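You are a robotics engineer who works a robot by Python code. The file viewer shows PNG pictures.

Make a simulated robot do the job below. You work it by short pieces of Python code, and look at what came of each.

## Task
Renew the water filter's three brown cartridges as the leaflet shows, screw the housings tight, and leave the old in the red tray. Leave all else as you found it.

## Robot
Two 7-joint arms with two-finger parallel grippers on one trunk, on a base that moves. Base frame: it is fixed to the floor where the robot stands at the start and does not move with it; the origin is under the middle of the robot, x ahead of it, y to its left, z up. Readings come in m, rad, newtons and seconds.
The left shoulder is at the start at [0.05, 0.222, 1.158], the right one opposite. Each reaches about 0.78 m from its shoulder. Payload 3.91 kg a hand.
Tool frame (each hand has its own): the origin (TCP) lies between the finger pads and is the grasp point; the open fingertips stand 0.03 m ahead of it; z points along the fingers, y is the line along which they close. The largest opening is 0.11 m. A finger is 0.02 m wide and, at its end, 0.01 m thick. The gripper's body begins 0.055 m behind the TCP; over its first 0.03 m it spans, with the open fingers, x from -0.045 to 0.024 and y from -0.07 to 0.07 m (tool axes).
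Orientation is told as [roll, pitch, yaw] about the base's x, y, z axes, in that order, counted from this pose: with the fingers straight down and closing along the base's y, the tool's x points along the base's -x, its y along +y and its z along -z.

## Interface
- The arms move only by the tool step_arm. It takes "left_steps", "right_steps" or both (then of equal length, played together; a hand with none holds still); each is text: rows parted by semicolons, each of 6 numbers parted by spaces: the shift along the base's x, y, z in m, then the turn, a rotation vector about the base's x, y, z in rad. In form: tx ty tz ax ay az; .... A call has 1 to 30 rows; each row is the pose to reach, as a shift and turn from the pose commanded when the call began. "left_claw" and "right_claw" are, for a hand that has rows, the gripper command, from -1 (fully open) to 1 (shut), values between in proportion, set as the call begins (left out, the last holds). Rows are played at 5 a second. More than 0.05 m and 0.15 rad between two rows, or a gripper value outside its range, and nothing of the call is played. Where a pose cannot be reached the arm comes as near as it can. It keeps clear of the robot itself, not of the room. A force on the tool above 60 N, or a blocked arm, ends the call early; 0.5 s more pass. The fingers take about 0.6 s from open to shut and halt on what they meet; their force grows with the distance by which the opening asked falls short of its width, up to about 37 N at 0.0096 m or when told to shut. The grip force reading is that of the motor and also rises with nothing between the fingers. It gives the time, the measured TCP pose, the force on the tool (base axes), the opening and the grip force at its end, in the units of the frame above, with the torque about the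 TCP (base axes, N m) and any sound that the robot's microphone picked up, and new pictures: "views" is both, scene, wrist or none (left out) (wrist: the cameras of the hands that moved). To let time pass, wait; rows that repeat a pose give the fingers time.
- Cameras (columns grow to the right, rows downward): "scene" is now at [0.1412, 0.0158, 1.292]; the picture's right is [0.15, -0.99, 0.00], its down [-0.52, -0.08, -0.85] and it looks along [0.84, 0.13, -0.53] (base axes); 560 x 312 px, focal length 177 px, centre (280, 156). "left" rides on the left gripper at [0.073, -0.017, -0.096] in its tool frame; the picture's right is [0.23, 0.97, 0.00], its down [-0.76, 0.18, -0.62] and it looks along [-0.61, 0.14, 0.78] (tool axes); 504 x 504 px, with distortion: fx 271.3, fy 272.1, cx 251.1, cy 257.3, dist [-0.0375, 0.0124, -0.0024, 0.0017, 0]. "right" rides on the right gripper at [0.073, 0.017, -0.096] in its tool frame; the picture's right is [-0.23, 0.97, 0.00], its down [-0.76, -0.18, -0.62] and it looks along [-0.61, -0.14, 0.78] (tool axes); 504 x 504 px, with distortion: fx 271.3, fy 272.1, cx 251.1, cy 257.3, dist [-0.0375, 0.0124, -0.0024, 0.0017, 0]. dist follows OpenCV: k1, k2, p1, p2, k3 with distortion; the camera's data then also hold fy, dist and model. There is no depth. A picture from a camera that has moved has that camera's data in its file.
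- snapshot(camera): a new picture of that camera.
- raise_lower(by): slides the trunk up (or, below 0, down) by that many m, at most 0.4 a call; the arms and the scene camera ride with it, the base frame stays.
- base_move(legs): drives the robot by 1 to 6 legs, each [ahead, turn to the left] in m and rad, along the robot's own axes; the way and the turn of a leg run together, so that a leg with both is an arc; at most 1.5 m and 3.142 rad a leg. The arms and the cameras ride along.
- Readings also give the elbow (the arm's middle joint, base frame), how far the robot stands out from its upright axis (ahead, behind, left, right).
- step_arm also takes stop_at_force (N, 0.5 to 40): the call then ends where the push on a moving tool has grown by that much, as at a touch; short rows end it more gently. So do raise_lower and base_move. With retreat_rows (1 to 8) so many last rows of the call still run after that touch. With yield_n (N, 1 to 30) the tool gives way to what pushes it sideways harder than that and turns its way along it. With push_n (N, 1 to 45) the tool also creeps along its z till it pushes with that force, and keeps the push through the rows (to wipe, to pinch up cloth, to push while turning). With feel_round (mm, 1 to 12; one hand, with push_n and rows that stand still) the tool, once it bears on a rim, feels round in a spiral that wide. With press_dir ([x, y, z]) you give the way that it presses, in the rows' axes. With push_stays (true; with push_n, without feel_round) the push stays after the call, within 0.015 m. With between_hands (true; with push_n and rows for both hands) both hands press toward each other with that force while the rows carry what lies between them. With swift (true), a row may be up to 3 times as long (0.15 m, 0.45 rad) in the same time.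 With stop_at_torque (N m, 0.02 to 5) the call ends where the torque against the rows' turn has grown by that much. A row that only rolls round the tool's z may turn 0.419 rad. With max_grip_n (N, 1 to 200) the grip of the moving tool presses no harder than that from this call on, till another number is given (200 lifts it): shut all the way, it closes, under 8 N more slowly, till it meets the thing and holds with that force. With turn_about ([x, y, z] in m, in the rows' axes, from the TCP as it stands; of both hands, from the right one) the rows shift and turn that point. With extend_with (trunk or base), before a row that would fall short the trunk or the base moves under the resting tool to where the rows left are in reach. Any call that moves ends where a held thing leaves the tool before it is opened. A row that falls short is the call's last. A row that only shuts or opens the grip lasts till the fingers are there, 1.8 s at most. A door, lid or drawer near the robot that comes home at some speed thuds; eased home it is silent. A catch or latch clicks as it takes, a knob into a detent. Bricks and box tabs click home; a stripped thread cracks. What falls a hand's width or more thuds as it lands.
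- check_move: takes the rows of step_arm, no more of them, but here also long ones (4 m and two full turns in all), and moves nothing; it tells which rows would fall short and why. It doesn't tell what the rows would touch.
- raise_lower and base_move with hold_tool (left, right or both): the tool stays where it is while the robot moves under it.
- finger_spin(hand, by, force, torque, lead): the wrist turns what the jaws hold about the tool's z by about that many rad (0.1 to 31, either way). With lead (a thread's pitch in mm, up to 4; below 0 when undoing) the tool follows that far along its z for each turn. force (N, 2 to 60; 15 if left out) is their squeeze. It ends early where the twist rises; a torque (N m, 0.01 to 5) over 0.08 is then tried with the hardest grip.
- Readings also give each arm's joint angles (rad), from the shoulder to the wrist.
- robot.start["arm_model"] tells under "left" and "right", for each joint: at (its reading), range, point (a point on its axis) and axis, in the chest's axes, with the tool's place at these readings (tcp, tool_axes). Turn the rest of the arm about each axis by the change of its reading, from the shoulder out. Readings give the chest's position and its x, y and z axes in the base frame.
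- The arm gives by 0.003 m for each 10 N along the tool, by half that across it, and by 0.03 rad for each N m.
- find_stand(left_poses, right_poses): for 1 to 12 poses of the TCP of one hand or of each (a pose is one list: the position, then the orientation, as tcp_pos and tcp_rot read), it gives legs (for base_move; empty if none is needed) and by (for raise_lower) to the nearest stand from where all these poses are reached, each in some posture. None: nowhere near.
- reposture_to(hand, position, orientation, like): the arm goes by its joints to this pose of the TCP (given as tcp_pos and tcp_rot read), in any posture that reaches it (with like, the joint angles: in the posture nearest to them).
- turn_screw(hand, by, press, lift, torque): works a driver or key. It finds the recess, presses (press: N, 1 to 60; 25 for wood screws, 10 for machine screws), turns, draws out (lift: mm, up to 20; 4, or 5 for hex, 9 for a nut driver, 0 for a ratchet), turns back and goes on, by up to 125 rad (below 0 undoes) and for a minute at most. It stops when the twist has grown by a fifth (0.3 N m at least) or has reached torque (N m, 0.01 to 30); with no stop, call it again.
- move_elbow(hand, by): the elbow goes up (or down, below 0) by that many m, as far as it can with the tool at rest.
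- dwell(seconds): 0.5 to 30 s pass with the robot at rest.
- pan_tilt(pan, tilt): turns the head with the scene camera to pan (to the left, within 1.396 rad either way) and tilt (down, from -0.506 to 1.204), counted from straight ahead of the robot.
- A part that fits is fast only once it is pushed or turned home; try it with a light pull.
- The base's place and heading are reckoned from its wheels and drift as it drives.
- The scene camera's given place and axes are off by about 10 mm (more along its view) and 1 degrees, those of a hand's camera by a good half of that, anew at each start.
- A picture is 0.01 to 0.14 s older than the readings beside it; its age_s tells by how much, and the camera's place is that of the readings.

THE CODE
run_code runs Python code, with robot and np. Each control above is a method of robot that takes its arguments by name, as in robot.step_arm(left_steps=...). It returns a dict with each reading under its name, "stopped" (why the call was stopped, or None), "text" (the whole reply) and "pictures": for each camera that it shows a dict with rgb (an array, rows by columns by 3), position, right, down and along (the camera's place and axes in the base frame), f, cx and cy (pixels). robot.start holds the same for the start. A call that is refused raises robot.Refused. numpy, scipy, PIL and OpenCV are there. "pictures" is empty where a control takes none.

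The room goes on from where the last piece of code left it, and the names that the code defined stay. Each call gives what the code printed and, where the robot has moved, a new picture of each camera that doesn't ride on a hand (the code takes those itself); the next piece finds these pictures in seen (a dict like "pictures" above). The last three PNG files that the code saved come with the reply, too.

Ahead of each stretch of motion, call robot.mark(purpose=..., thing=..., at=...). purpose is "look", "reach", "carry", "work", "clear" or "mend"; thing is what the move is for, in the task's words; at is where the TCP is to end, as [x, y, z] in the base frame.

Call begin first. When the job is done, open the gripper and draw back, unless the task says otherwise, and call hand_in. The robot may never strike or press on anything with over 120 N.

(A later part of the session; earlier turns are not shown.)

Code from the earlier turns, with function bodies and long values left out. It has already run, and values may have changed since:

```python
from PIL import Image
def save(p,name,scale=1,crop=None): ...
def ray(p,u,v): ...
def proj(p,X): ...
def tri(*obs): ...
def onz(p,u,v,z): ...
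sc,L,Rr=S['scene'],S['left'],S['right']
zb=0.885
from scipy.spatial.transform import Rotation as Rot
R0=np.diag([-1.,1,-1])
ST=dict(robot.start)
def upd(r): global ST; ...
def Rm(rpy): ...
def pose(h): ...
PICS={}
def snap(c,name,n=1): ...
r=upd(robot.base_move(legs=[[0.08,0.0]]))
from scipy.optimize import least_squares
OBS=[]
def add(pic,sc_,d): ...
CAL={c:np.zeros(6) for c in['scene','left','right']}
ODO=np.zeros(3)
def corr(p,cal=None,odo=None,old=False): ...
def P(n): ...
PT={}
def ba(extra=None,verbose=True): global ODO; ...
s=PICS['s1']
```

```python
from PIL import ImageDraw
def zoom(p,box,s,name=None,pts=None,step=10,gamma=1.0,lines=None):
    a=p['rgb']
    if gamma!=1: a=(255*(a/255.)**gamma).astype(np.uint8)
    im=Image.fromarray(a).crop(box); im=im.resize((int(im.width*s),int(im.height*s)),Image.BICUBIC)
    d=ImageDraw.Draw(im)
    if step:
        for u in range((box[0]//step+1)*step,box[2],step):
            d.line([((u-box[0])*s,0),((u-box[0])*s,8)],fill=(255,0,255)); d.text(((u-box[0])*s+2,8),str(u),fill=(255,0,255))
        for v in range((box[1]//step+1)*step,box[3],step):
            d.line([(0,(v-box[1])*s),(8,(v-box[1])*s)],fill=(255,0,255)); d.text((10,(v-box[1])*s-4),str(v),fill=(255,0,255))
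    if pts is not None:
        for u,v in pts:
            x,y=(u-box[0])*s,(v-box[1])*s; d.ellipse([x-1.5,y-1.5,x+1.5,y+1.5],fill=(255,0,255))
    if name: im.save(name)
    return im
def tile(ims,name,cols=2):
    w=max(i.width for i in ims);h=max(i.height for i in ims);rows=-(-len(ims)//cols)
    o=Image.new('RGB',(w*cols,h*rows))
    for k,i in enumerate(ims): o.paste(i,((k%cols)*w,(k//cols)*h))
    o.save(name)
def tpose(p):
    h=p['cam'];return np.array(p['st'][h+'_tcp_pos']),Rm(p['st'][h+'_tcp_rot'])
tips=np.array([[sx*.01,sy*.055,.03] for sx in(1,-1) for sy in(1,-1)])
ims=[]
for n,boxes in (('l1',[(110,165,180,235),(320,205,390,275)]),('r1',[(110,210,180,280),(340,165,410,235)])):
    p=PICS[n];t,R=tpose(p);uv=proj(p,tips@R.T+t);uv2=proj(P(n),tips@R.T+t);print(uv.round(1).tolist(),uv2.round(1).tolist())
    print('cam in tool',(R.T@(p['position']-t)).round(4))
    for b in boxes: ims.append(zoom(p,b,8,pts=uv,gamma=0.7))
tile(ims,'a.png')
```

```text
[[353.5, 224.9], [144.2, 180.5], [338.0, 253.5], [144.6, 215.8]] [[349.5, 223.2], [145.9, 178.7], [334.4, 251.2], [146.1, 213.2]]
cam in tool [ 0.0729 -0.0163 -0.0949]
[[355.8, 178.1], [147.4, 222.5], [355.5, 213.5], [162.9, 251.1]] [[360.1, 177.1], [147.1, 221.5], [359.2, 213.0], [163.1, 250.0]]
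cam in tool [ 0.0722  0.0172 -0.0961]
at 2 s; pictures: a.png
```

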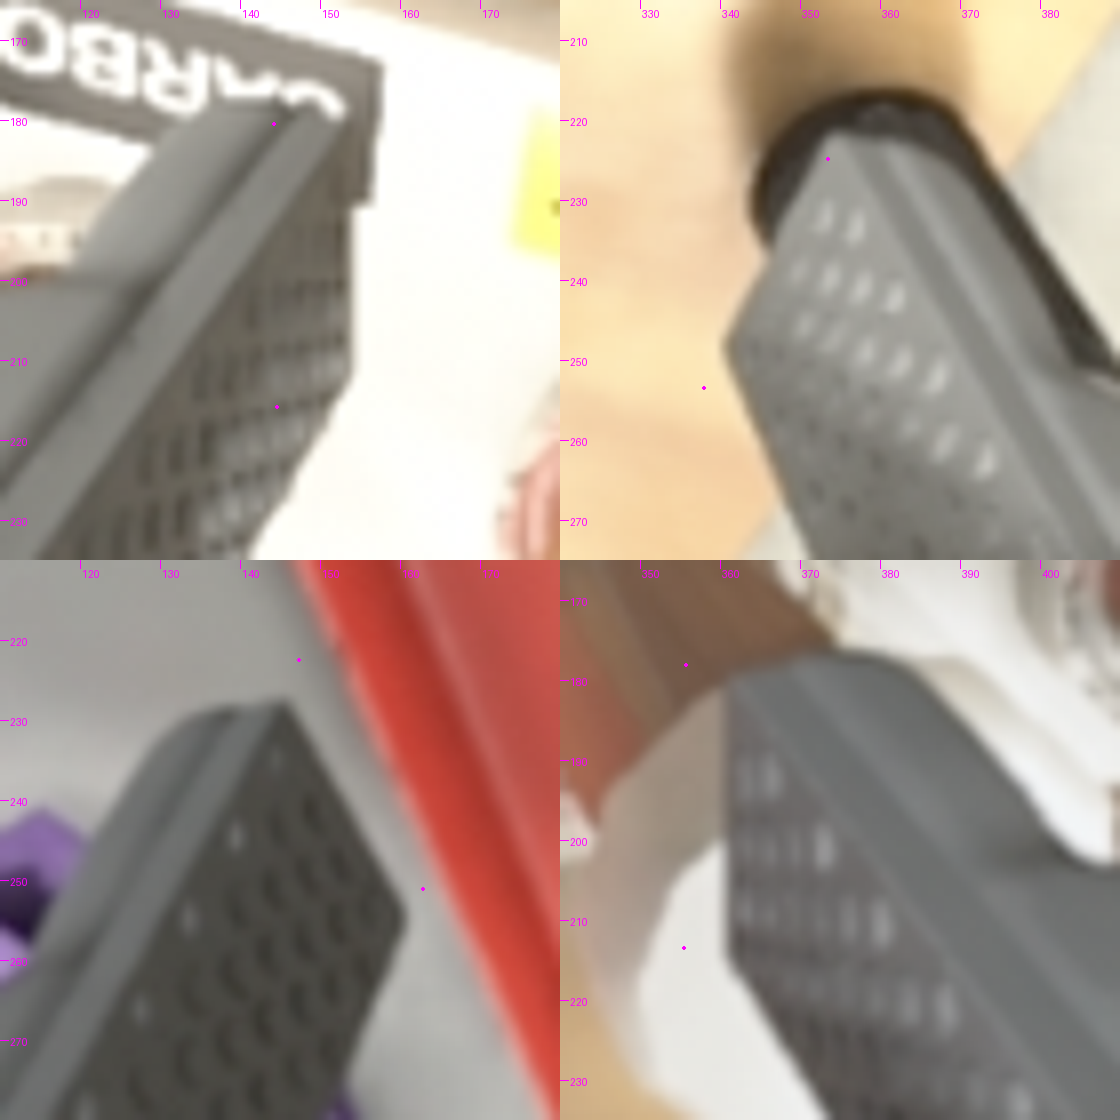

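```python
# nominal camera in tool frame (mean of readings)
def camtool(h):
    As=[];ps=[]
    for n,p in PICS.items():
        if p['cam']==h:
            t,R=tpose(p);As.append(R.T@np.stack([p['right'],p['down'],p['along']],1));ps.append(R.T@(p['position']-t))
    U,_,Vt=np.linalg.svd(np.mean(As,0));return np.mean(ps,0),U@Vt
CT={}
for h in('left','right'):
    pp,A=camtool(h);print(h,pp.round(4),A.round(3).tolist())
    p=dict(PICS[h[0]+'1']);p.update(position=np.array([0.073,-0.017 if h=='left' else 0.017,-0.096]),right=A[:,0],down=A[:,1],along=A[:,2]);CT[h]=p
TIP=dict(left=[(354.0,221.4),(153.7,180.3),(340.4,248.0),(154.2,211.8)],right=[(360.6,180.3),(145.6,227.2),(360.8,214.8),(160.8,254.5)])
BOLT=dict(left=np.array([(158,603),(347,633),(750,690),(891,709)])/2,right=np.array([(71,777),(227,760),(700,701),(936,667)])/2)
def toolres(cal,g):
    hw,zt,bx,bz,ba_,bb=g
    T=np.array([[sx*hw,sy*.055,zt] for sx in(1,-1) for sy in(1,-1)])
    B=np.array([[bx,y,bz] for y in(-ba_,-bb,bb,ba_)])
    out=[]
    for h in('left','right'):
        q=corr(CT[h],cal[h]);out+=[((proj(q,T)-TIP[h])/0.5).ravel(),((proj(q,B)-BOLT[h])/0.7).ravel()]
    out.append([(hw-.0095)/.001,(zt-.03)/.001])
    return np.concatenate(out)
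G=np.array([.0095,.03,.012,-.06,.05,.03])
def ba(verbose=True,extra=None):
    global ODO,G
    names=sorted({o[1] for o in OBS}); names=[n for n in names if sum(o[1]==n for o in OBS)>1]
    obs=[o for o in OBS if o[1] in names]
    X0=[tri(*[(P(o[0]),o[2],o[3]) for o in obs if o[1]==n])[0] for n in names]
    pics=sorted({o[0] for o in obs}); npc=len(pics)
    x0=np.r_[CAL['scene'],CAL['left'],CAL['right'],ODO,G,np.zeros(6*npc),np.ravel(X0)]
    o0=27+6*npc
    idx={n:i for i,n in enumerate(names)}
    grp={pn:[o for o in obs if o[0]==pn] for pn in pics}
    def f(x,det=False):
        cal=dict(scene=x[:6],left=x[6:12],right=x[12:18]);odo=x[18:21];X=x[o0:].reshape(-1,3);J=x[27:o0].reshape(-1,6)
        res=[];D={}
        for j,pn in enumerate(pics):
            q=corr(PICS[pn],cal[PICS[pn]['cam']]+J[j],odo,pn in('s0','l0','r0'))
            g=grp[pn]
            e=proj(q,X[[idx[o[1]] for o in g]])-np.array([[o[2],o[3]] for o in g])
            D[pn]=(g,e)
            res.append((e/np.array([[o[4]] for o in g])).ravel())
        if det: return D
        res+=[x[:3]/[.007,.007,.012],x[3:6]/.012,x[6:9]/[.004,.004,.006],x[9:12]/.008,x[12:15]/[.004,.004,.006],x[15:18]/.008,odo/[.002,.002,.003],(J/[.0005,.0005,.0005,.001,.001,.001]).ravel()]
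        lab=[idx[n] for n in names if n[0] in 'RCS' and len(n)==3 and n[1] in 'NF']
        res.append((X[lab,2]-X[lab,2].mean())/0.0003)
        bo=[idx[n] for n in names if n in('BNR','BNL','BFL')]
        res.append((X[bo,2]-X[bo,2].mean())/0.0005)
        res.append(toolres(cal,x[21:27]))
        if extra: res.append(extra(cal,{n:X[i] for n,i in idx.items()}))
        return np.concatenate(res)
    s=least_squares(f,x0,loss='soft_l1',x_scale=0.01,max_nfev=40)
    x=s.x
    CAL.update(scene=x[:6],left=x[6:12],right=x[12:18]);ODO=x[18:21];G=x[21:27]
    for j,pn in enumerate(pics): JIT[pn]=x[27+6*j:33+6*j]
    sd=np.sqrt(np.diag(np.linalg.inv(s.jac.T@s.jac)))
    for n,i in idx.items(): PT[n]=x[o0+3*i:o0+3+3*i]
    if verbose:
        for i,c in enumerate(CAL): print(c,CAL[c].round(4),sd[6*i:6*i+6].round(4))
        print('odo',ODO.round(4),'G',G.round(4));print('tool res',toolres(CAL,G).round(1))
        for n,i in idx.items(): print(n,PT[n].round(4),sd[o0+3*i:o0+3+3*i].round(4))
        for pn,(g,e) in f(x,True).items(): print(pn,'rms',np.sqrt((e**2).mean()).round(2),[(o[1],ee.round(1).tolist()) for o,ee in zip(g,e) if np.abs(ee).max()>1])
JIT={}
def P(n): return corr(PICS[n],CAL[PICS[n]['cam']]+JIT.get(n,0),old=n in('s0','l0','r0'))
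OBS[:]=[o if not(o[1][0]=='S' and o[0][0]=='l') else o[:4]+(1.2,) for o in OBS]
ba()
```

```text
left [ 0.0724 -0.0172 -0.0952] [[0.228, -0.761, -0.608], [0.974, 0.179, 0.141], [0.002, -0.624, 0.782]]
right [ 0.0723  0.0165 -0.0954] [[-0.226, -0.76, -0.609], [0.974, -0.177, -0.141], [-0.0, -0.625, 0.781]]
scene [ 0.0156  0.0002  0.0136 -0.0134  0.0073  0.0123] [0.0029 0.0042 0.0025 0.0093 0.0047 0.0032]
left [-0.0005  0.0019 -0.005  -0.0027 -0.0107  0.005 ] [0.0005 0.001  0.0008 0.0055 0.0029 0.0018]
right [ 0.0004 -0.0027  0.0052 -0.0084 -0.0044  0.0071] [0.0004 0.001  0.0008 0.0055 0.0027 0.0017]
odo [0.0008 0.0008 0.0003] G [ 0.0094  0.0299  0.024  -0.0627  0.0448  0.0245]
tool res [ 0.4  0.5  0.4  0.  -0.3 -0.2 -0.7  0.7 -0.1  0.3  0.  -0.3 -0.1 -0.2  0.2 -0.4  0.4 -0.1 -0.2  0.  -0.9 -0.5  0.3 -0.2 -0.3 -0.1  0.3 -0.4  0.3  0.  -0.2
  0.7 -0.1 -0.1]
BFL [0.819  0.4438 0.8661] [0.0074 0.0076 0.0031]
BNL [0.4784 0.4673 0.8661] [0.0018 0.0026 0.003 ]
BNR [ 0.423  -0.2281  0.8661] [0.0015 0.002  0.003 ]
CFL [0.535  0.1668 0.8968] [0.0015 0.0007 0.002 ]
CFR [0.5304 0.0976 0.8968] [0.0015 0.0007 0.002 ]
CNL [0.5124 0.1682 0.8968] [0.0014 0.0007 0.002 ]
CNR [0.5075 0.0995 0.8967] [0.0014 0.0006 0.0019]
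Ktop [0.5408 0.4361 0.9519] [0.0045 0.0042 0.0045]
PFR [ 0.602  -0.0133  0.8963] [0.0038 0.0011 0.0055]
RFL [0.528  0.0775 0.8968] [0.0015 0.0007 0.002 ]
RFR [0.5238 0.0079 0.8968] [0.0015 0.0007 0.002 ]
RNL [0.5051 0.0785 0.8967] [0.0015 0.0007 0.0019]
RNR [0.5005 0.01   0.8966] [0.0014 0.0007 0.002 ]
SFL [0.5425 0.2575 0.8967] [0.0022 0.0014 0.002 ]
SFR [0.5366 0.1878 0.8968] [0.0016 0.0008 0.002 ]
SNL [0.5191 0.2571 0.8967] [0.0021 0.0014 0.002 ]
SNR [0.5142 0.1892 0.8967] [0.0015 0.0008 0.002 ]
Ytop [ 0.7207 -0.04    0.9667] [0.0107 0.0012 0.0085]
brR [ 0.4819 -0.0146  0.8776] [0.0018 0.0009 0.0045]
l0 rms 0.87 [('SNR', [-0.4, -2.2]), ('SFL', [0.7, 1.9]), ('SFR', [-0.1, -1.7])]
l1 rms 0.74 [('SNR', [0.1, -1.4]), ('SNL', [-0.9, -2.0]), ('SFL', [-0.5, -1.9]), ('SFR', [0.4, -1.5])]
r0 rms 0.24 []
r1 rms 0.28 []
s0 rms 0.46 [('BFL', [-1.5, 0.0])]
s1 rms 0.38 [('Ktop', [-0.2, 1.3])]
at 2 s; pictures: none, as the robot has not moved
```

```python
print('R top',tri((P('s1'),853/3,539/3),(P('s0'),863/3,483/3),(P('r0'),744/2,548/2)))
print('C top',tri((P('s1'),749/3,525/3),(P('s0'),772/3,473/3),(P('r1'),965/2,396/2)))
for z in (0.985,0.995,1.005): print(z,[onz(P('s1'),u/3,v/3,z) for u,v in [(652,511),(749,525),(853,539)]])
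def circ(c,r,n=36): 
    a=np.linspace(0,2*np.pi,n,endpoint=False);return np.array(c)+r*np.stack([np.cos(a),np.sin(a),0*a],1)
tile([zoom(PICS['r0'],(310,185,430,305),6,gamma=1.6),zoom(PICS['r1'],(384,120,504,240),6,gamma=1.6),zoom(PICS['l1'],(130,185,250,305),6,gamma=2),zoom(PICS['l1'],(0,150,120,270),6,gamma=2)],'a.png')
zoom(PICS['s1'],(190,150,330,250),10,'b.png',gamma=1.6)
```

```text
R top (array([0.5672, 0.0403, 0.9997]), [0.0023, 0.0019, 0.0041])
C top (array([0.5638, 0.1277, 1.0089]), [0.0014, 0.0013, 0.0004])
0.985 [array([0.602 , 0.2339, 0.985 ]), array([0.5941, 0.1382, 0.985 ]), array([0.5876, 0.0434, 0.985 ])]
0.995 [array([0.5898, 0.2262, 0.995 ]), array([0.5822, 0.1337, 0.995 ]), array([0.5759, 0.042 , 0.995 ])]
1.005 [array([0.5777, 0.2184, 1.005 ]), array([0.5703, 0.1291, 1.005 ]), array([0.5642, 0.0406, 1.005 ])]
at 2 s; pictures: a.png, b.png
```

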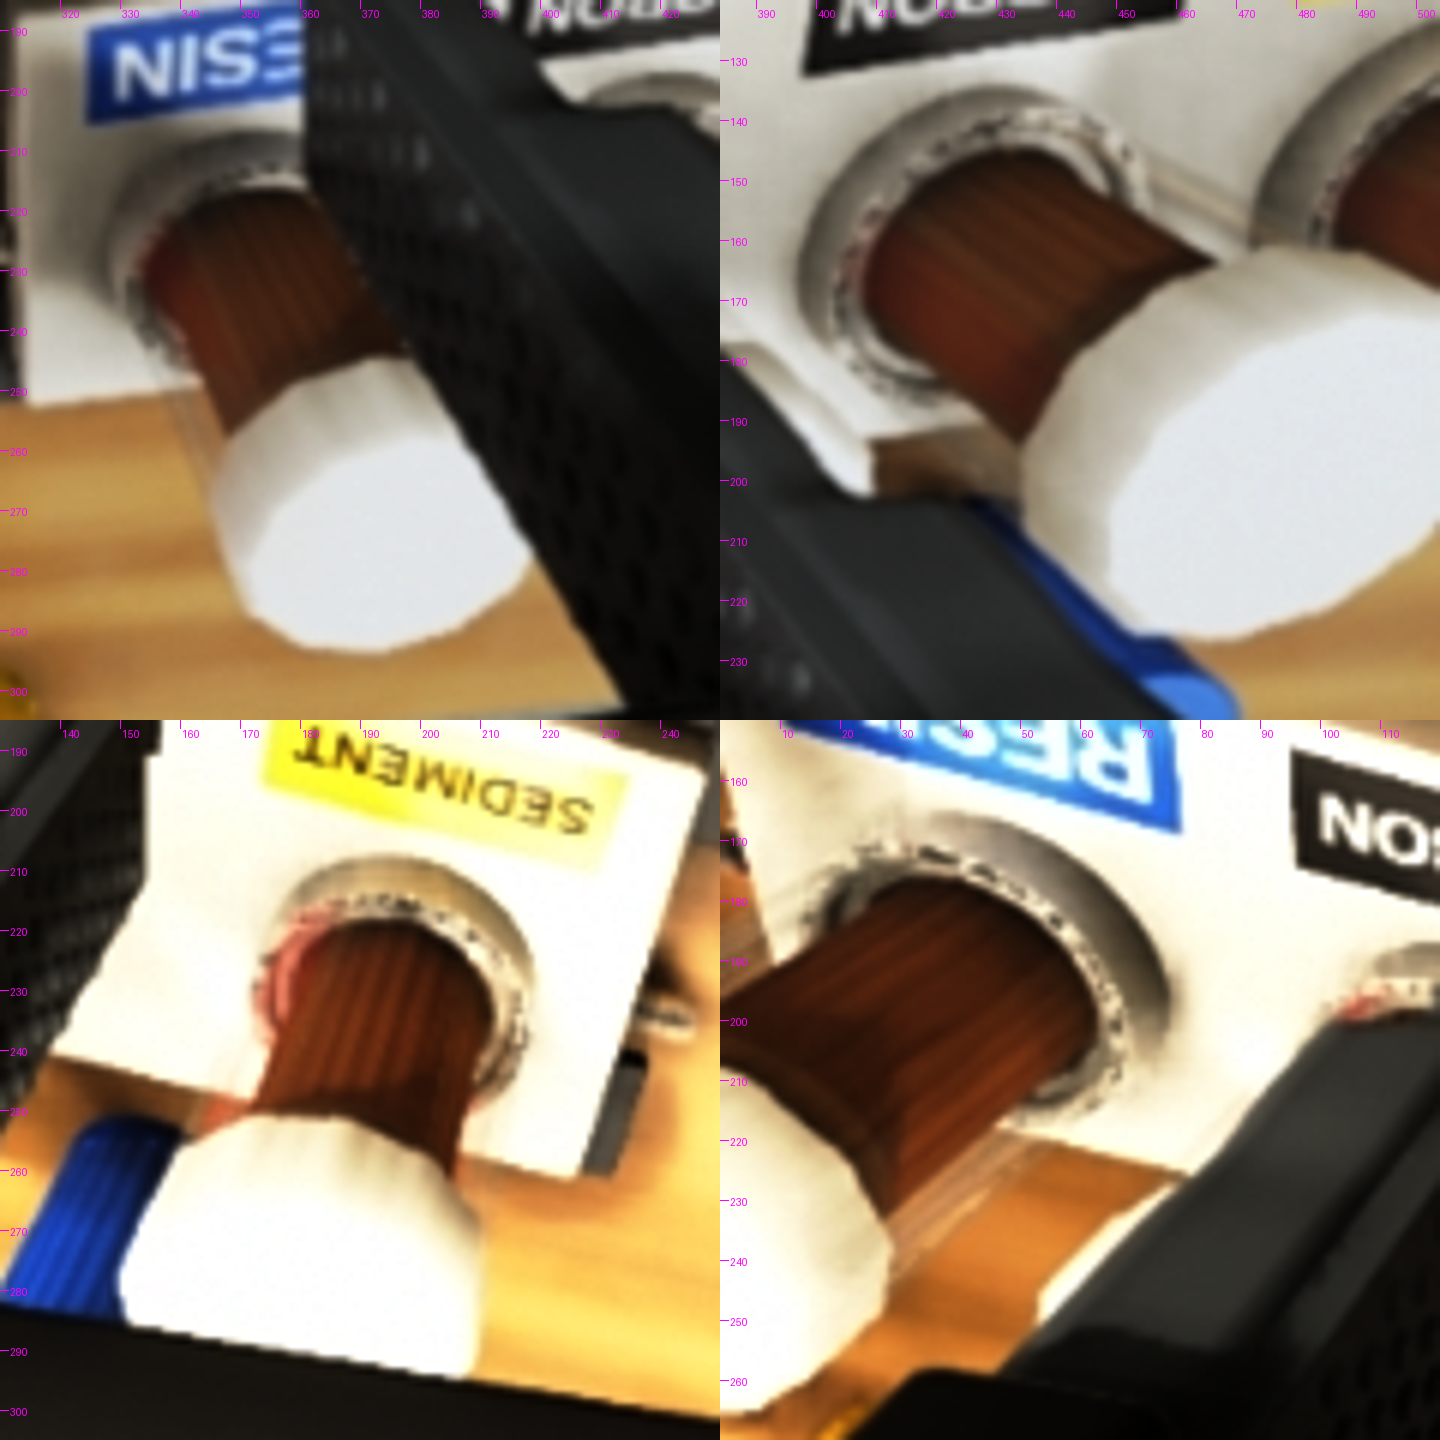

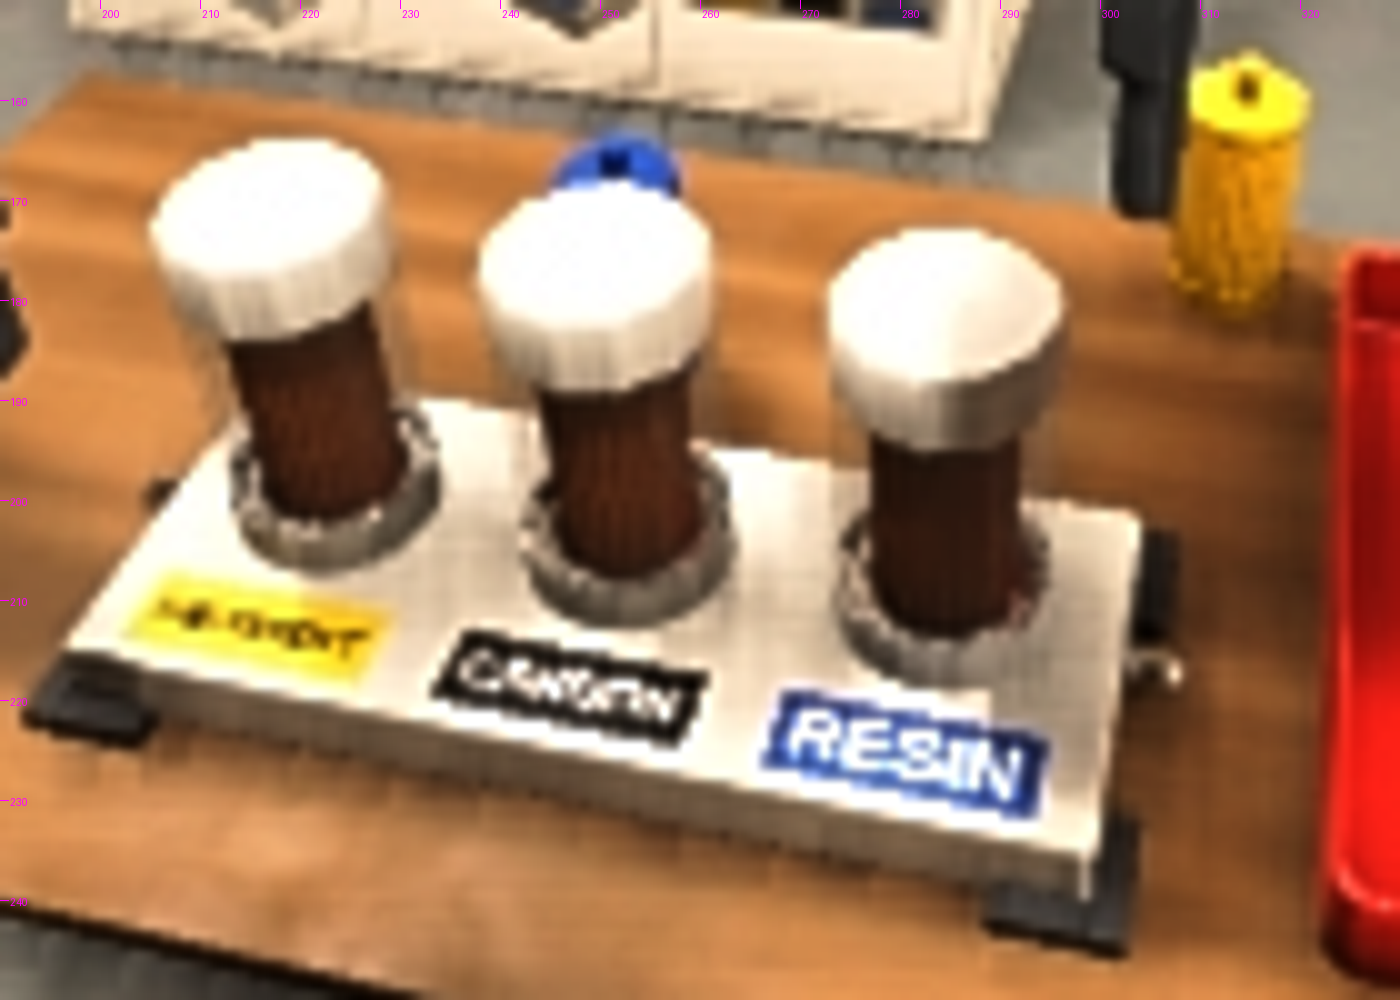

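```python
def onzs(p,uv,z): return np.array([ (lambda o,d:o+d*(z-o[2])/d[2])(*ray(p,u,v)) for u,v in uv])
E=[('r0','R','top',[(349,279),(351,286),(360,292.7),(372,294),(385,290),(396,282),(398.5,277),(385,257.5),(373,259),(361,265),(352,273)]),
('r1','C','top',[(449,213),(449,220),(455,225.5),(468,226.7),(485,221.5),(500,210),(493,171.7),(480,175),(462,188),(451,201)]),
('r1','C','sock',[(397,170),(399,157),(405,147),(415,138),(429,134),(441,137)]),
('l1','S','sock',[(178,215),(185,209.5),(195,207),(205,209.5),(213,215.5),(218,225)]),
('l1','R','sock',[(36,166),(46,166),(58,171),(68,180),(74,191),(75,198)]),
('l1','S','low',[(159,257),(172,251),(187,251),(201,257),(209,267)]),
('r1','C','low',[(434,197),(440,182),(456,168),(474,162),(490,162)]),
('r0','R','low',[(345,266),(349,256),(360,247),(372,244)]),
('s1','S','top',[(205,173),(210,166.5),(220,163.7),(228,168)]),('s1','C','top',[(238,177),(242,170.5),(251,168),(261,174)]),('s1','R','top',[(272.7,180),(277,174.3),(285,172.7),(296.2,180)])]
def cen(x,k): return x[:2]+{'R':-1,'C':0,'S':1}[k]*x[3]*np.array([np.sin(x[2]),np.cos(x[2])])
def f(x):
    out=[]
    for pn,k,w,uv in E:
        z,r=dict(top=(x[4],x[5]),sock=(0.8968,x[6]),low=(x[7],x[5]))[w]
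        out.append((np.linalg.norm(onzs(P(pn),uv,z)[:,:2]-cen(x,k),axis=1)-r)*(0.4 if pn[0]=='s' else 1))
    return np.concatenate(out)
s=least_squares(f,[.567,.13,.07,.09,1.0,.027,.028,.98]);x=s.x;print(x.round(4),(s.fun*1000).round(1))
SOC={k:cen(x,k) for k in 'SCR'};print(SOC)
print('label dir',np.arctan2(*(PT['SNR']-PT['RNR'])[:2]))
# ---- arm model
AM=robot.start['arm_model']
def fk(h,q,full=False):
    m=AM[h];Rr_=np.eye(3);t=np.zeros(3);pts=[];axs=[]
    for i in range(7):
        a=np.array(m['axis'][i]);a/=np.linalg.norm(a);p=np.array(m['point'][i])
        pts.append(Rr_@p+t);axs.append(Rr_@a)
        Ri=Rot.from_rotvec(a*(q[i]-m['at'][i])).as_matrix()
        t=t+Rr_@(p-Ri@p);Rr_=Rr_@Ri
    ch=np.array(ST['chest position'])
    out=(Rr_@np.array(m['tcp'])+t+ch,Rr_@np.array(m['tool_axes']).T)
    return out+(np.array(pts)+ch,np.array(axs)) if full else out
def ik(h,p,R,q0=None):
    q0=np.array(ST[h+'_joint angles'] if q0 is None else q0);rg=np.array(AM[h]['range'])
    q0=np.clip(q0,rg[:,0]+.021,rg[:,1]-.021)
    def f(q):
        a,B=fk(h,q);return np.r_[(a-p)*10,Rot.from_matrix(B@R.T).as_rotvec(),(q-q0)*.002]
    s=least_squares(f,q0,bounds=(rg[:,0]+.02,rg[:,1]-.02));return s.x.round(2),round(float(np.linalg.norm(s.fun[:3])/10),4),round(float(np.linalg.norm(s.fun[3:6])),3)
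for k in 'SCR':
    for h in('left','right'): print(k,h,ik(h,np.r_[SOC[k],1.0],Rm([0,0,0])))
print('blue',onz(P('s1'),251.5,167.5,0.957),tri((P('s1'),251.5,167.5),(P('r1'),460,237)))
```

```text
[0.5684 0.129  0.0853 0.0901 1.0061 0.0277 0.0289 0.9817] [ 1.9  0.7  0.2  0.4 -0.5 -0.7 -1.9 -0.1 -0.  -0.3  1.1 -1.6  0.1  0.5 -0.  -0.3 -1.8 -0.2 -0.  -1.6 -0.9 -0.  -0.6 -0.2  0.6 -0.   0.  -0.6 -0.4  0.5  0.2
 -0.5 -1.1 -1.7 -0.2  0.9  1.1  1.   1.   1.8  0.1 -0.   0.2 -0.  -0.4  0.2 -0.1 -0.6  1.5 -0.2 -0.1  0.4 -0.3  0.6  0.6  0.9  0.2  0.2  0.7  0.9  0.4  0.6
  0.9  0.7 -0. ]
{'S': array([0.57611154, 0.21870876]), 'C': array([0.56843829, 0.12895112]), 'R': array([0.56076503, 0.03919348])}
label dir 0.07658053727101977
S left (array([-1.  ,  2.55,  0.81,  1.55, -1.07,  1.21, -2.46]), 0.0, 0.0)
S right (array([ 1.63, -0.38, -1.57,  0.74, -1.54,  1.31, -2.01]), 0.0156, 0.286)
C left (array([-1.13,  2.55,  1.08,  1.69, -1.24,  1.16, -2.18]), 0.0086, 0.151)
C right (array([ 1.61, -0.32, -1.49,  0.73, -1.6 ,  1.65, -2.09]), 0.0, 0.0)
R left (array([-1.13,  2.55,  1.1 ,  1.84, -1.31,  0.84, -2.  ]), 0.0302, 0.435)
R right (array([ 1.57,  0.05, -1.45,  1.22, -1.61,  1.68, -1.97]), 0.0, 0.0)
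blue [0.6642 0.1558 0.957 ] (array([0.6346, 0.1445, 0.9777]), [0.0019, 0.0019])
at 2 s; pictures: none, as the robot has not moved
```

```python
from scipy.spatial.transform import Slerp
from scipy.interpolate import PchipInterpolator
def fmt(rows): return '; '.join(' '.join('%.5f'%v for v in r) for r in rows)
def rel(h,poses,base=None):
    p0,R_=pose(h) if base is None else base
    return [np.r_[np.array(p)-p0,Rot.from_matrix(R@R_.T).as_rotvec()] for p,R in poses]
def chk(h,poses):
    r=robot.check_move(**{h+'_steps':fmt(rel(h,poses))});return r['text']
D=Rm([0,0,0])
for k in 'SCR':
    for h in('left','right'):
        print(k,h,chk(h,[(np.r_[SOC[k],1.07],D),(np.r_[SOC[k],1.0],D),(np.r_[SOC[k],0.95],D)]))
rng=np.random.default_rng(0)
for k in 'SCR':
    sols=[]
    for i in range(12):
        rg=np.array(AM['left']['range']);q,e,e2=ik('left',np.r_[SOC[k],1.0],D,rng.uniform(rg[:,0],rg[:,1]))
        if e<.001 and e2<.01: print(k,q,fk('left',q,True)[2][3].round(2))
```

```text
S left every row is in reach
S right right hand would fall short: row 1, 2, 3 (row 1: joint 2 at its end (1 is at the shoulder); short by 0.074 m and 0.0 rad; no clear posture reaches the last pose from here; it does with the tool turned by [0.367, -0.367, 0.0] rad about the base axes; with extend_with the robot looks for a place from which the rows are in reach)
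C left left hand would fall short: row 1, 2, 3 (row 1: joint 1, 2 at its end (1 is at the shoulder); short by 0.022 m and 0.0 rad; another posture of the arm reaches the last pose; with extend_with the robot looks for a place from which the rows are in reach)
C right every row is in reach
R left left hand would fall short: row 1, 2, 3 (row 1: joint 1, 2 at its end (1 is at the shoulder); short by 0.092 m and 0.0 rad; another posture of the arm reaches the last pose; with extend_with the robot looks for a place from which the rows are in reach)
R right every row is in reach
S [ 1.2   0.63 -0.9   1.55 -1.9   1.99 -2.39] [0.37 0.39 1.08]
S [ 1.41  0.72 -1.23  1.55 -1.7   1.8  -2.35] [0.37 0.4  1.13]
S [ 1.86  0.73 -1.88  1.55 -1.36  1.46 -2.36] [0.36 0.41 1.22]
S [ 1.2   0.63 -0.9   1.55  1.24 -1.99  0.75] [0.37 0.39 1.08]
S [ 1.27  0.67 -1.01  1.55  1.31 -1.92  0.77] [0.37 0.39 1.1 ]
S [ 1.82  0.74 -1.82  1.55 -1.39  1.49 -2.35] [0.36 0.41 1.21]
C [ 1.25  0.44 -0.98  1.54  1.24 -1.99  0.95] [0.4  0.33 1.08]
C [ 1.25  0.44 -0.98  1.54  1.24 -1.99  0.95] [0.4  0.33 1.08]
C [ 1.57  0.54 -1.47  1.54 -1.57  1.67 -2.14] [0.4  0.36 1.16]
R [ 1.27  0.2  -1.02  1.43  1.18 -1.99  1.07] [0.42 0.26 1.08]
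R [ 1.46  0.28 -1.3   1.43  1.43 -1.79  1.13] [0.42 0.29 1.13]
R [ 1.74  0.3  -1.7   1.43  1.74 -1.51  1.12] [0.42 0.29 1.2 ]
at 2 s; pictures: scene
```

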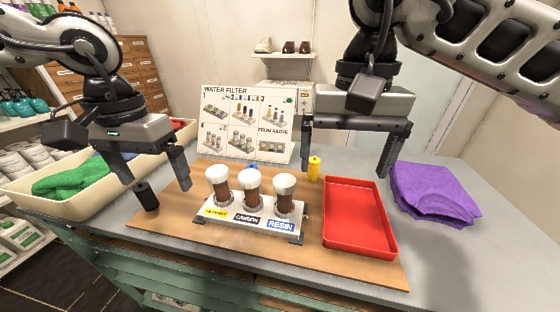

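```python
q0=np.array(ST['left_joint angles'])
for tgt in (np.r_[SOC['S'],1.08],np.r_[SOC['S']+[-.015,0],1.10]):
  for like in ([1.6,0.73,-1.5,1.55,-1.55,1.65,-2.35],[1.9,0.73,-1.9,1.55,-1.36,1.46,-2.36]):
    q1,e,e2=ik('left',tgt,D,like);print(tgt,q1,e,e2)
    for s_ in np.linspace(0,1,7):
        p,R,pts,_=fk('left',q0+(q1-q0)*s_,True);print('  ',p.round(3),R[:,2].round(2),pts[3].round(2))
for n,p in dict(tray1=(0.53,-0.09,0.94),tray2=(0.53,-0.16,0.94),tray3=(0.6,-0.09,0.94),black=(0.54,0.436,0.94),blue=(0.66,0.155,0.94),C=(0.568,0.129,0.97),yellow=(0.735,-0.04,0.95)).items():
    print(n,ik('left',np.array(p),D,[1.6,0.3,-1.5,1.3,-1.55,1.65,-2.0]))
```

```text
[0.57611154 0.21870876 1.08      ] [ 1.74  0.72 -1.45  1.49 -1.46  1.81 -2.35] 0.0 0.0
   [0.449 0.265 1.093] [ 0.  0. -1.] [0.23 0.44 1.33]
   [0.448 0.366 1.109] [ 0.11 -0.1  -0.99] [0.16 0.49 1.29]
   [0.444 0.414 1.08 ] [ 0.15 -0.25 -0.96] [0.14 0.52 1.21]
   [0.466 0.4   1.039] [ 0.12 -0.4  -0.91] [0.17 0.52 1.14]
   [0.507 0.341 1.02 ] [ 0.03 -0.44 -0.9 ] [0.23 0.5  1.11]
   [0.546 0.27  1.035] [-0.05 -0.31 -0.95] [0.31 0.46 1.13]
   [0.575 0.219 1.081] [ 0. -0. -1.] [0.36 0.4  1.2 ]
[0.57611154 0.21870876 1.08      ] [ 2.    0.7  -1.84  1.49 -1.25  1.61 -2.4 ] 0.0 0.0
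   [0.449 0.265 1.093] [ 0.  0. -1.] [0.23 0.44 1.33]
   [0.447 0.366 1.105] [ 0.11 -0.14 -0.98] [0.15 0.49 1.29]
   [0.445 0.404 1.071] [ 0.16 -0.34 -0.93] [0.13 0.52 1.21]
   [0.473 0.372 1.03 ] [ 0.12 -0.51 -0.85] [0.17 0.52 1.14]
   [0.513 0.301 1.017] [-0.   -0.54 -0.84] [0.25 0.5  1.12]
   [0.546 0.236 1.034] [-0.08 -0.37 -0.93] [0.32 0.46 1.17]
   [0.576 0.217 1.081] [ 0. -0. -1.] [0.35 0.4  1.25]
[0.56111154 0.21870876 1.1       ] [ 1.77  0.74 -1.43  1.53 -1.43  1.85 -2.31] 0.0 0.0
   [0.449 0.265 1.093] [ 0.  0. -1.] [0.23 0.44 1.33]
   [0.446 0.364 1.111] [ 0.11 -0.09 -0.99] [0.16 0.49 1.29]
   [0.441 0.41  1.085] [ 0.15 -0.25 -0.96] [0.13 0.52 1.21]
   [0.461 0.396 1.048] [ 0.12 -0.4  -0.91] [0.16 0.52 1.15]
   [0.5   0.339 1.034] [ 0.02 -0.44 -0.9 ] [0.23 0.5  1.12]
   [0.536 0.27  1.052] [-0.05 -0.31 -0.95] [0.31 0.46 1.14]
   [0.562 0.22  1.098] [-0.  0. -1.] [0.36 0.41 1.21]
[0.56111154 0.21870876 1.1       ] [ 2.04  0.73 -1.83  1.53 -1.22  1.65 -2.37] 0.0 0.0
   [0.449 0.265 1.093] [ 0.  0. -1.] [0.23 0.44 1.33]
   [0.444 0.364 1.107] [ 0.11 -0.14 -0.98] [0.15 0.49 1.29]
   [0.442 0.4   1.077] [ 0.16 -0.34 -0.93] [0.13 0.52 1.21]
   [0.467 0.37  1.04 ] [ 0.11 -0.51 -0.85] [0.17 0.52 1.15]
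   [0.505 0.302 1.031] [-0.01 -0.54 -0.84] [0.24 0.5  1.13]
   [0.536 0.239 1.051] [-0.08 -0.36 -0.93] [0.31 0.46 1.17]
   [0.561 0.22  1.098] [-0.01 -0.   -1.  ] [0.34 0.41 1.26]
tray1 (array([ 1.5 , -0.08, -1.57,  1.19, -1.63,  1.55, -1.87]), 0.0, 0.0)
tray2 (array([ 1.51, -0.36, -1.58,  0.82, -1.63,  1.54, -1.96]), 0.0, 0.0)
tray3 (array([ 1.51, -0.24, -1.57,  0.7 , -1.62,  1.54, -2.2 ]), 0.0, 0.0)
black (array([ 1.49,  1.2 , -1.56,  1.47, -1.59,  1.51, -2.87]), 0.0, 0.0)
blue (array([ 1.51,  0.36, -1.55,  1.  , -1.62,  1.54, -2.51]), 0.0, 0.0)
C (array([ 1.55,  0.55, -1.53,  1.55, -1.59,  1.6 , -2.14]), 0.0, 0.0)
yellow (array([ 1.53, -0.34, -1.65,  0.14, -1.53,  1.23, -2.66]), 0.0164, 0.294)
at 2 s; pictures: none, as the robot has not moved
```

```python
tgt=np.r_[SOC['S']+[-.012,0.0],1.125]
q1,e,e2=ik('left',tgt,D,[1.6,0.73,-1.45,1.55,-1.55,1.75,-2.35]);print(q1)
print([fk('left',q0+(q1-q0)*s_)[0].round(3).tolist() for s_ in np.linspace(0,1,7)])
robot.mark(purpose='reach',thing='sediment housing',at=[*SOC['S'],0.996])
r=upd(robot.reposture_to(hand='left',position=tgt.tolist(),orientation=[0,0,0],like=q1.tolist()))
print(r['text'])
snap('left','l2',3);save(PICS['l2'],'l.png',2)
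```

```text
[ 1.78  0.7  -1.36  1.48 -1.43  1.93 -2.33]
[[0.449, 0.265, 1.093], [0.447, 0.365, 1.114], [0.441, 0.412, 1.091], [0.462, 0.399, 1.057], [0.503, 0.341, 1.046], [0.54, 0.271, 1.07], [0.563, 0.216, 1.124]]
time: 6.3
left_tcp_pos: [0.5642, 0.2188, 1.126]
left_tcp_rot: [0.001, 0.002, 0.001]
left_force: [0.0, -0.5, 0.0]
left_wrist_torque: [0.0, 0.01, 0.03]
left_finger_gap: 0.11
left_finger_force: 0.0
left_joint angles: [1.812, 0.712, -1.407, 1.484, -1.408, 1.904, -2.328]
left_elbow: [0.3619, 0.4012, 1.2182]
right_tcp_pos: [0.4824, -0.0651, 1.1354]
right_tcp_rot: [0.001, 0.002, 0.001]
right_force: [0.5, -0.2, 0.0]
right_wrist_torque: [0.03, -0.02, 0.01]
right_finger_gap: 0.1101
right_finger_force: 0.1
right_joint angles: [1.754, 0.405, -1.237, 1.698, -1.337, 1.944, -1.773]
right_elbow: [0.4088, -0.3254, 1.2158]
trunk travel left (down, up): [-0.4, 0.082]
robot x, y, heading: [0.0809, -0.0002, -0.003]
stands out: [0.529, 0.293, 0.469, 0.387]
chest position: [0.0836, 0.0004, 1.1578]
chest axes: [[1.0, 0.0012, 0.0], [-0.0012, 1.0, -0.0001], [0.0, 0.0001, 1.0]]
head pan, tilt: [0.155, 0.559]
at 6 s; pictures: scene, l.png
```

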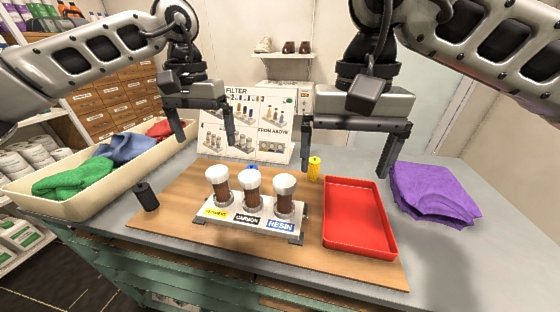

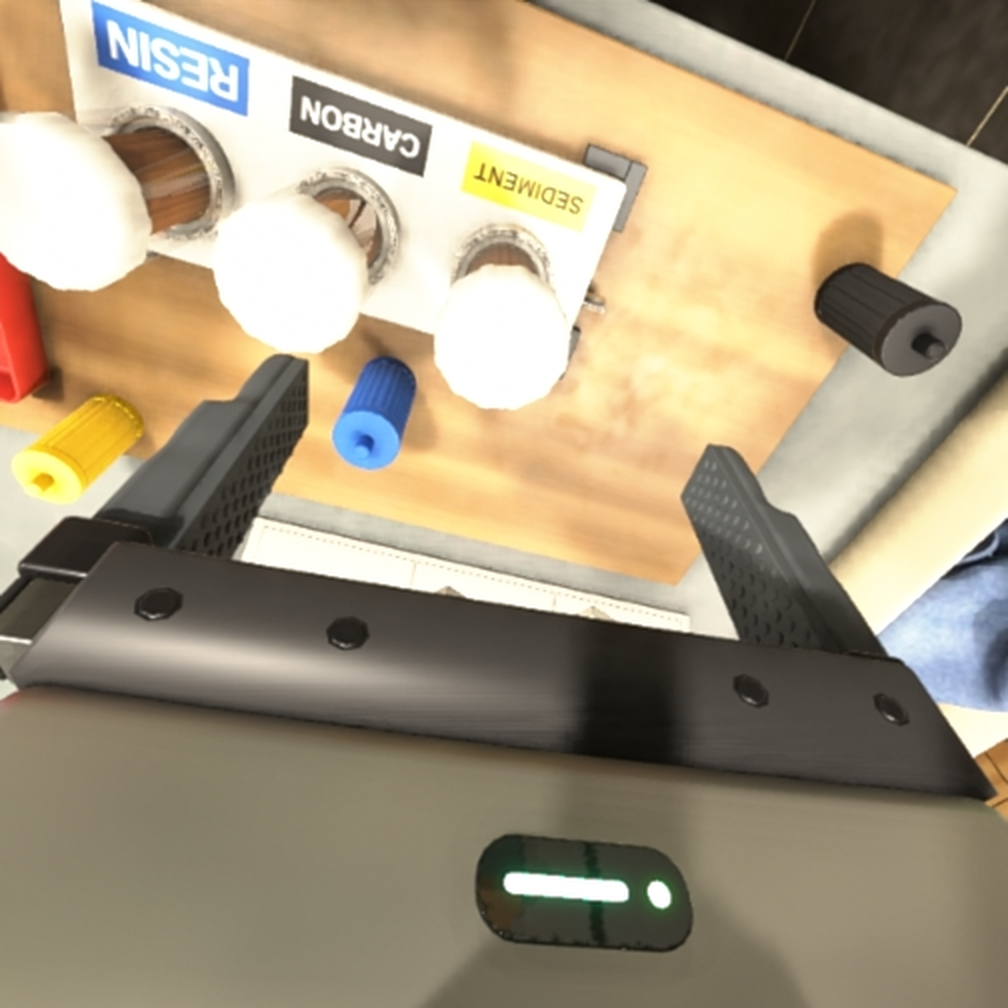

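```python
p=PICS['l2']
tile([zoom(p,(190,60,330,210),5,gamma=2.2),zoom(p,(90,25,230,180),5,gamma=2.2),zoom(p,(0,0,140,150),5,gamma=2.2),zoom(p,(380,70,504,200),5,gamma=1)],'a.png')
tile([zoom(p,(150,170,220,240),8,gamma=1.3),zoom(p,(0,190,80,260),8,gamma=1.8),zoom(PICS['r1'],(270,255,340,325),8,gamma=1.5),zoom(PICS['l0'],(310,250,380,325),8,gamma=0.8)],'b.png')
```

```text
at 6 s; pictures: a.png, b.png
```

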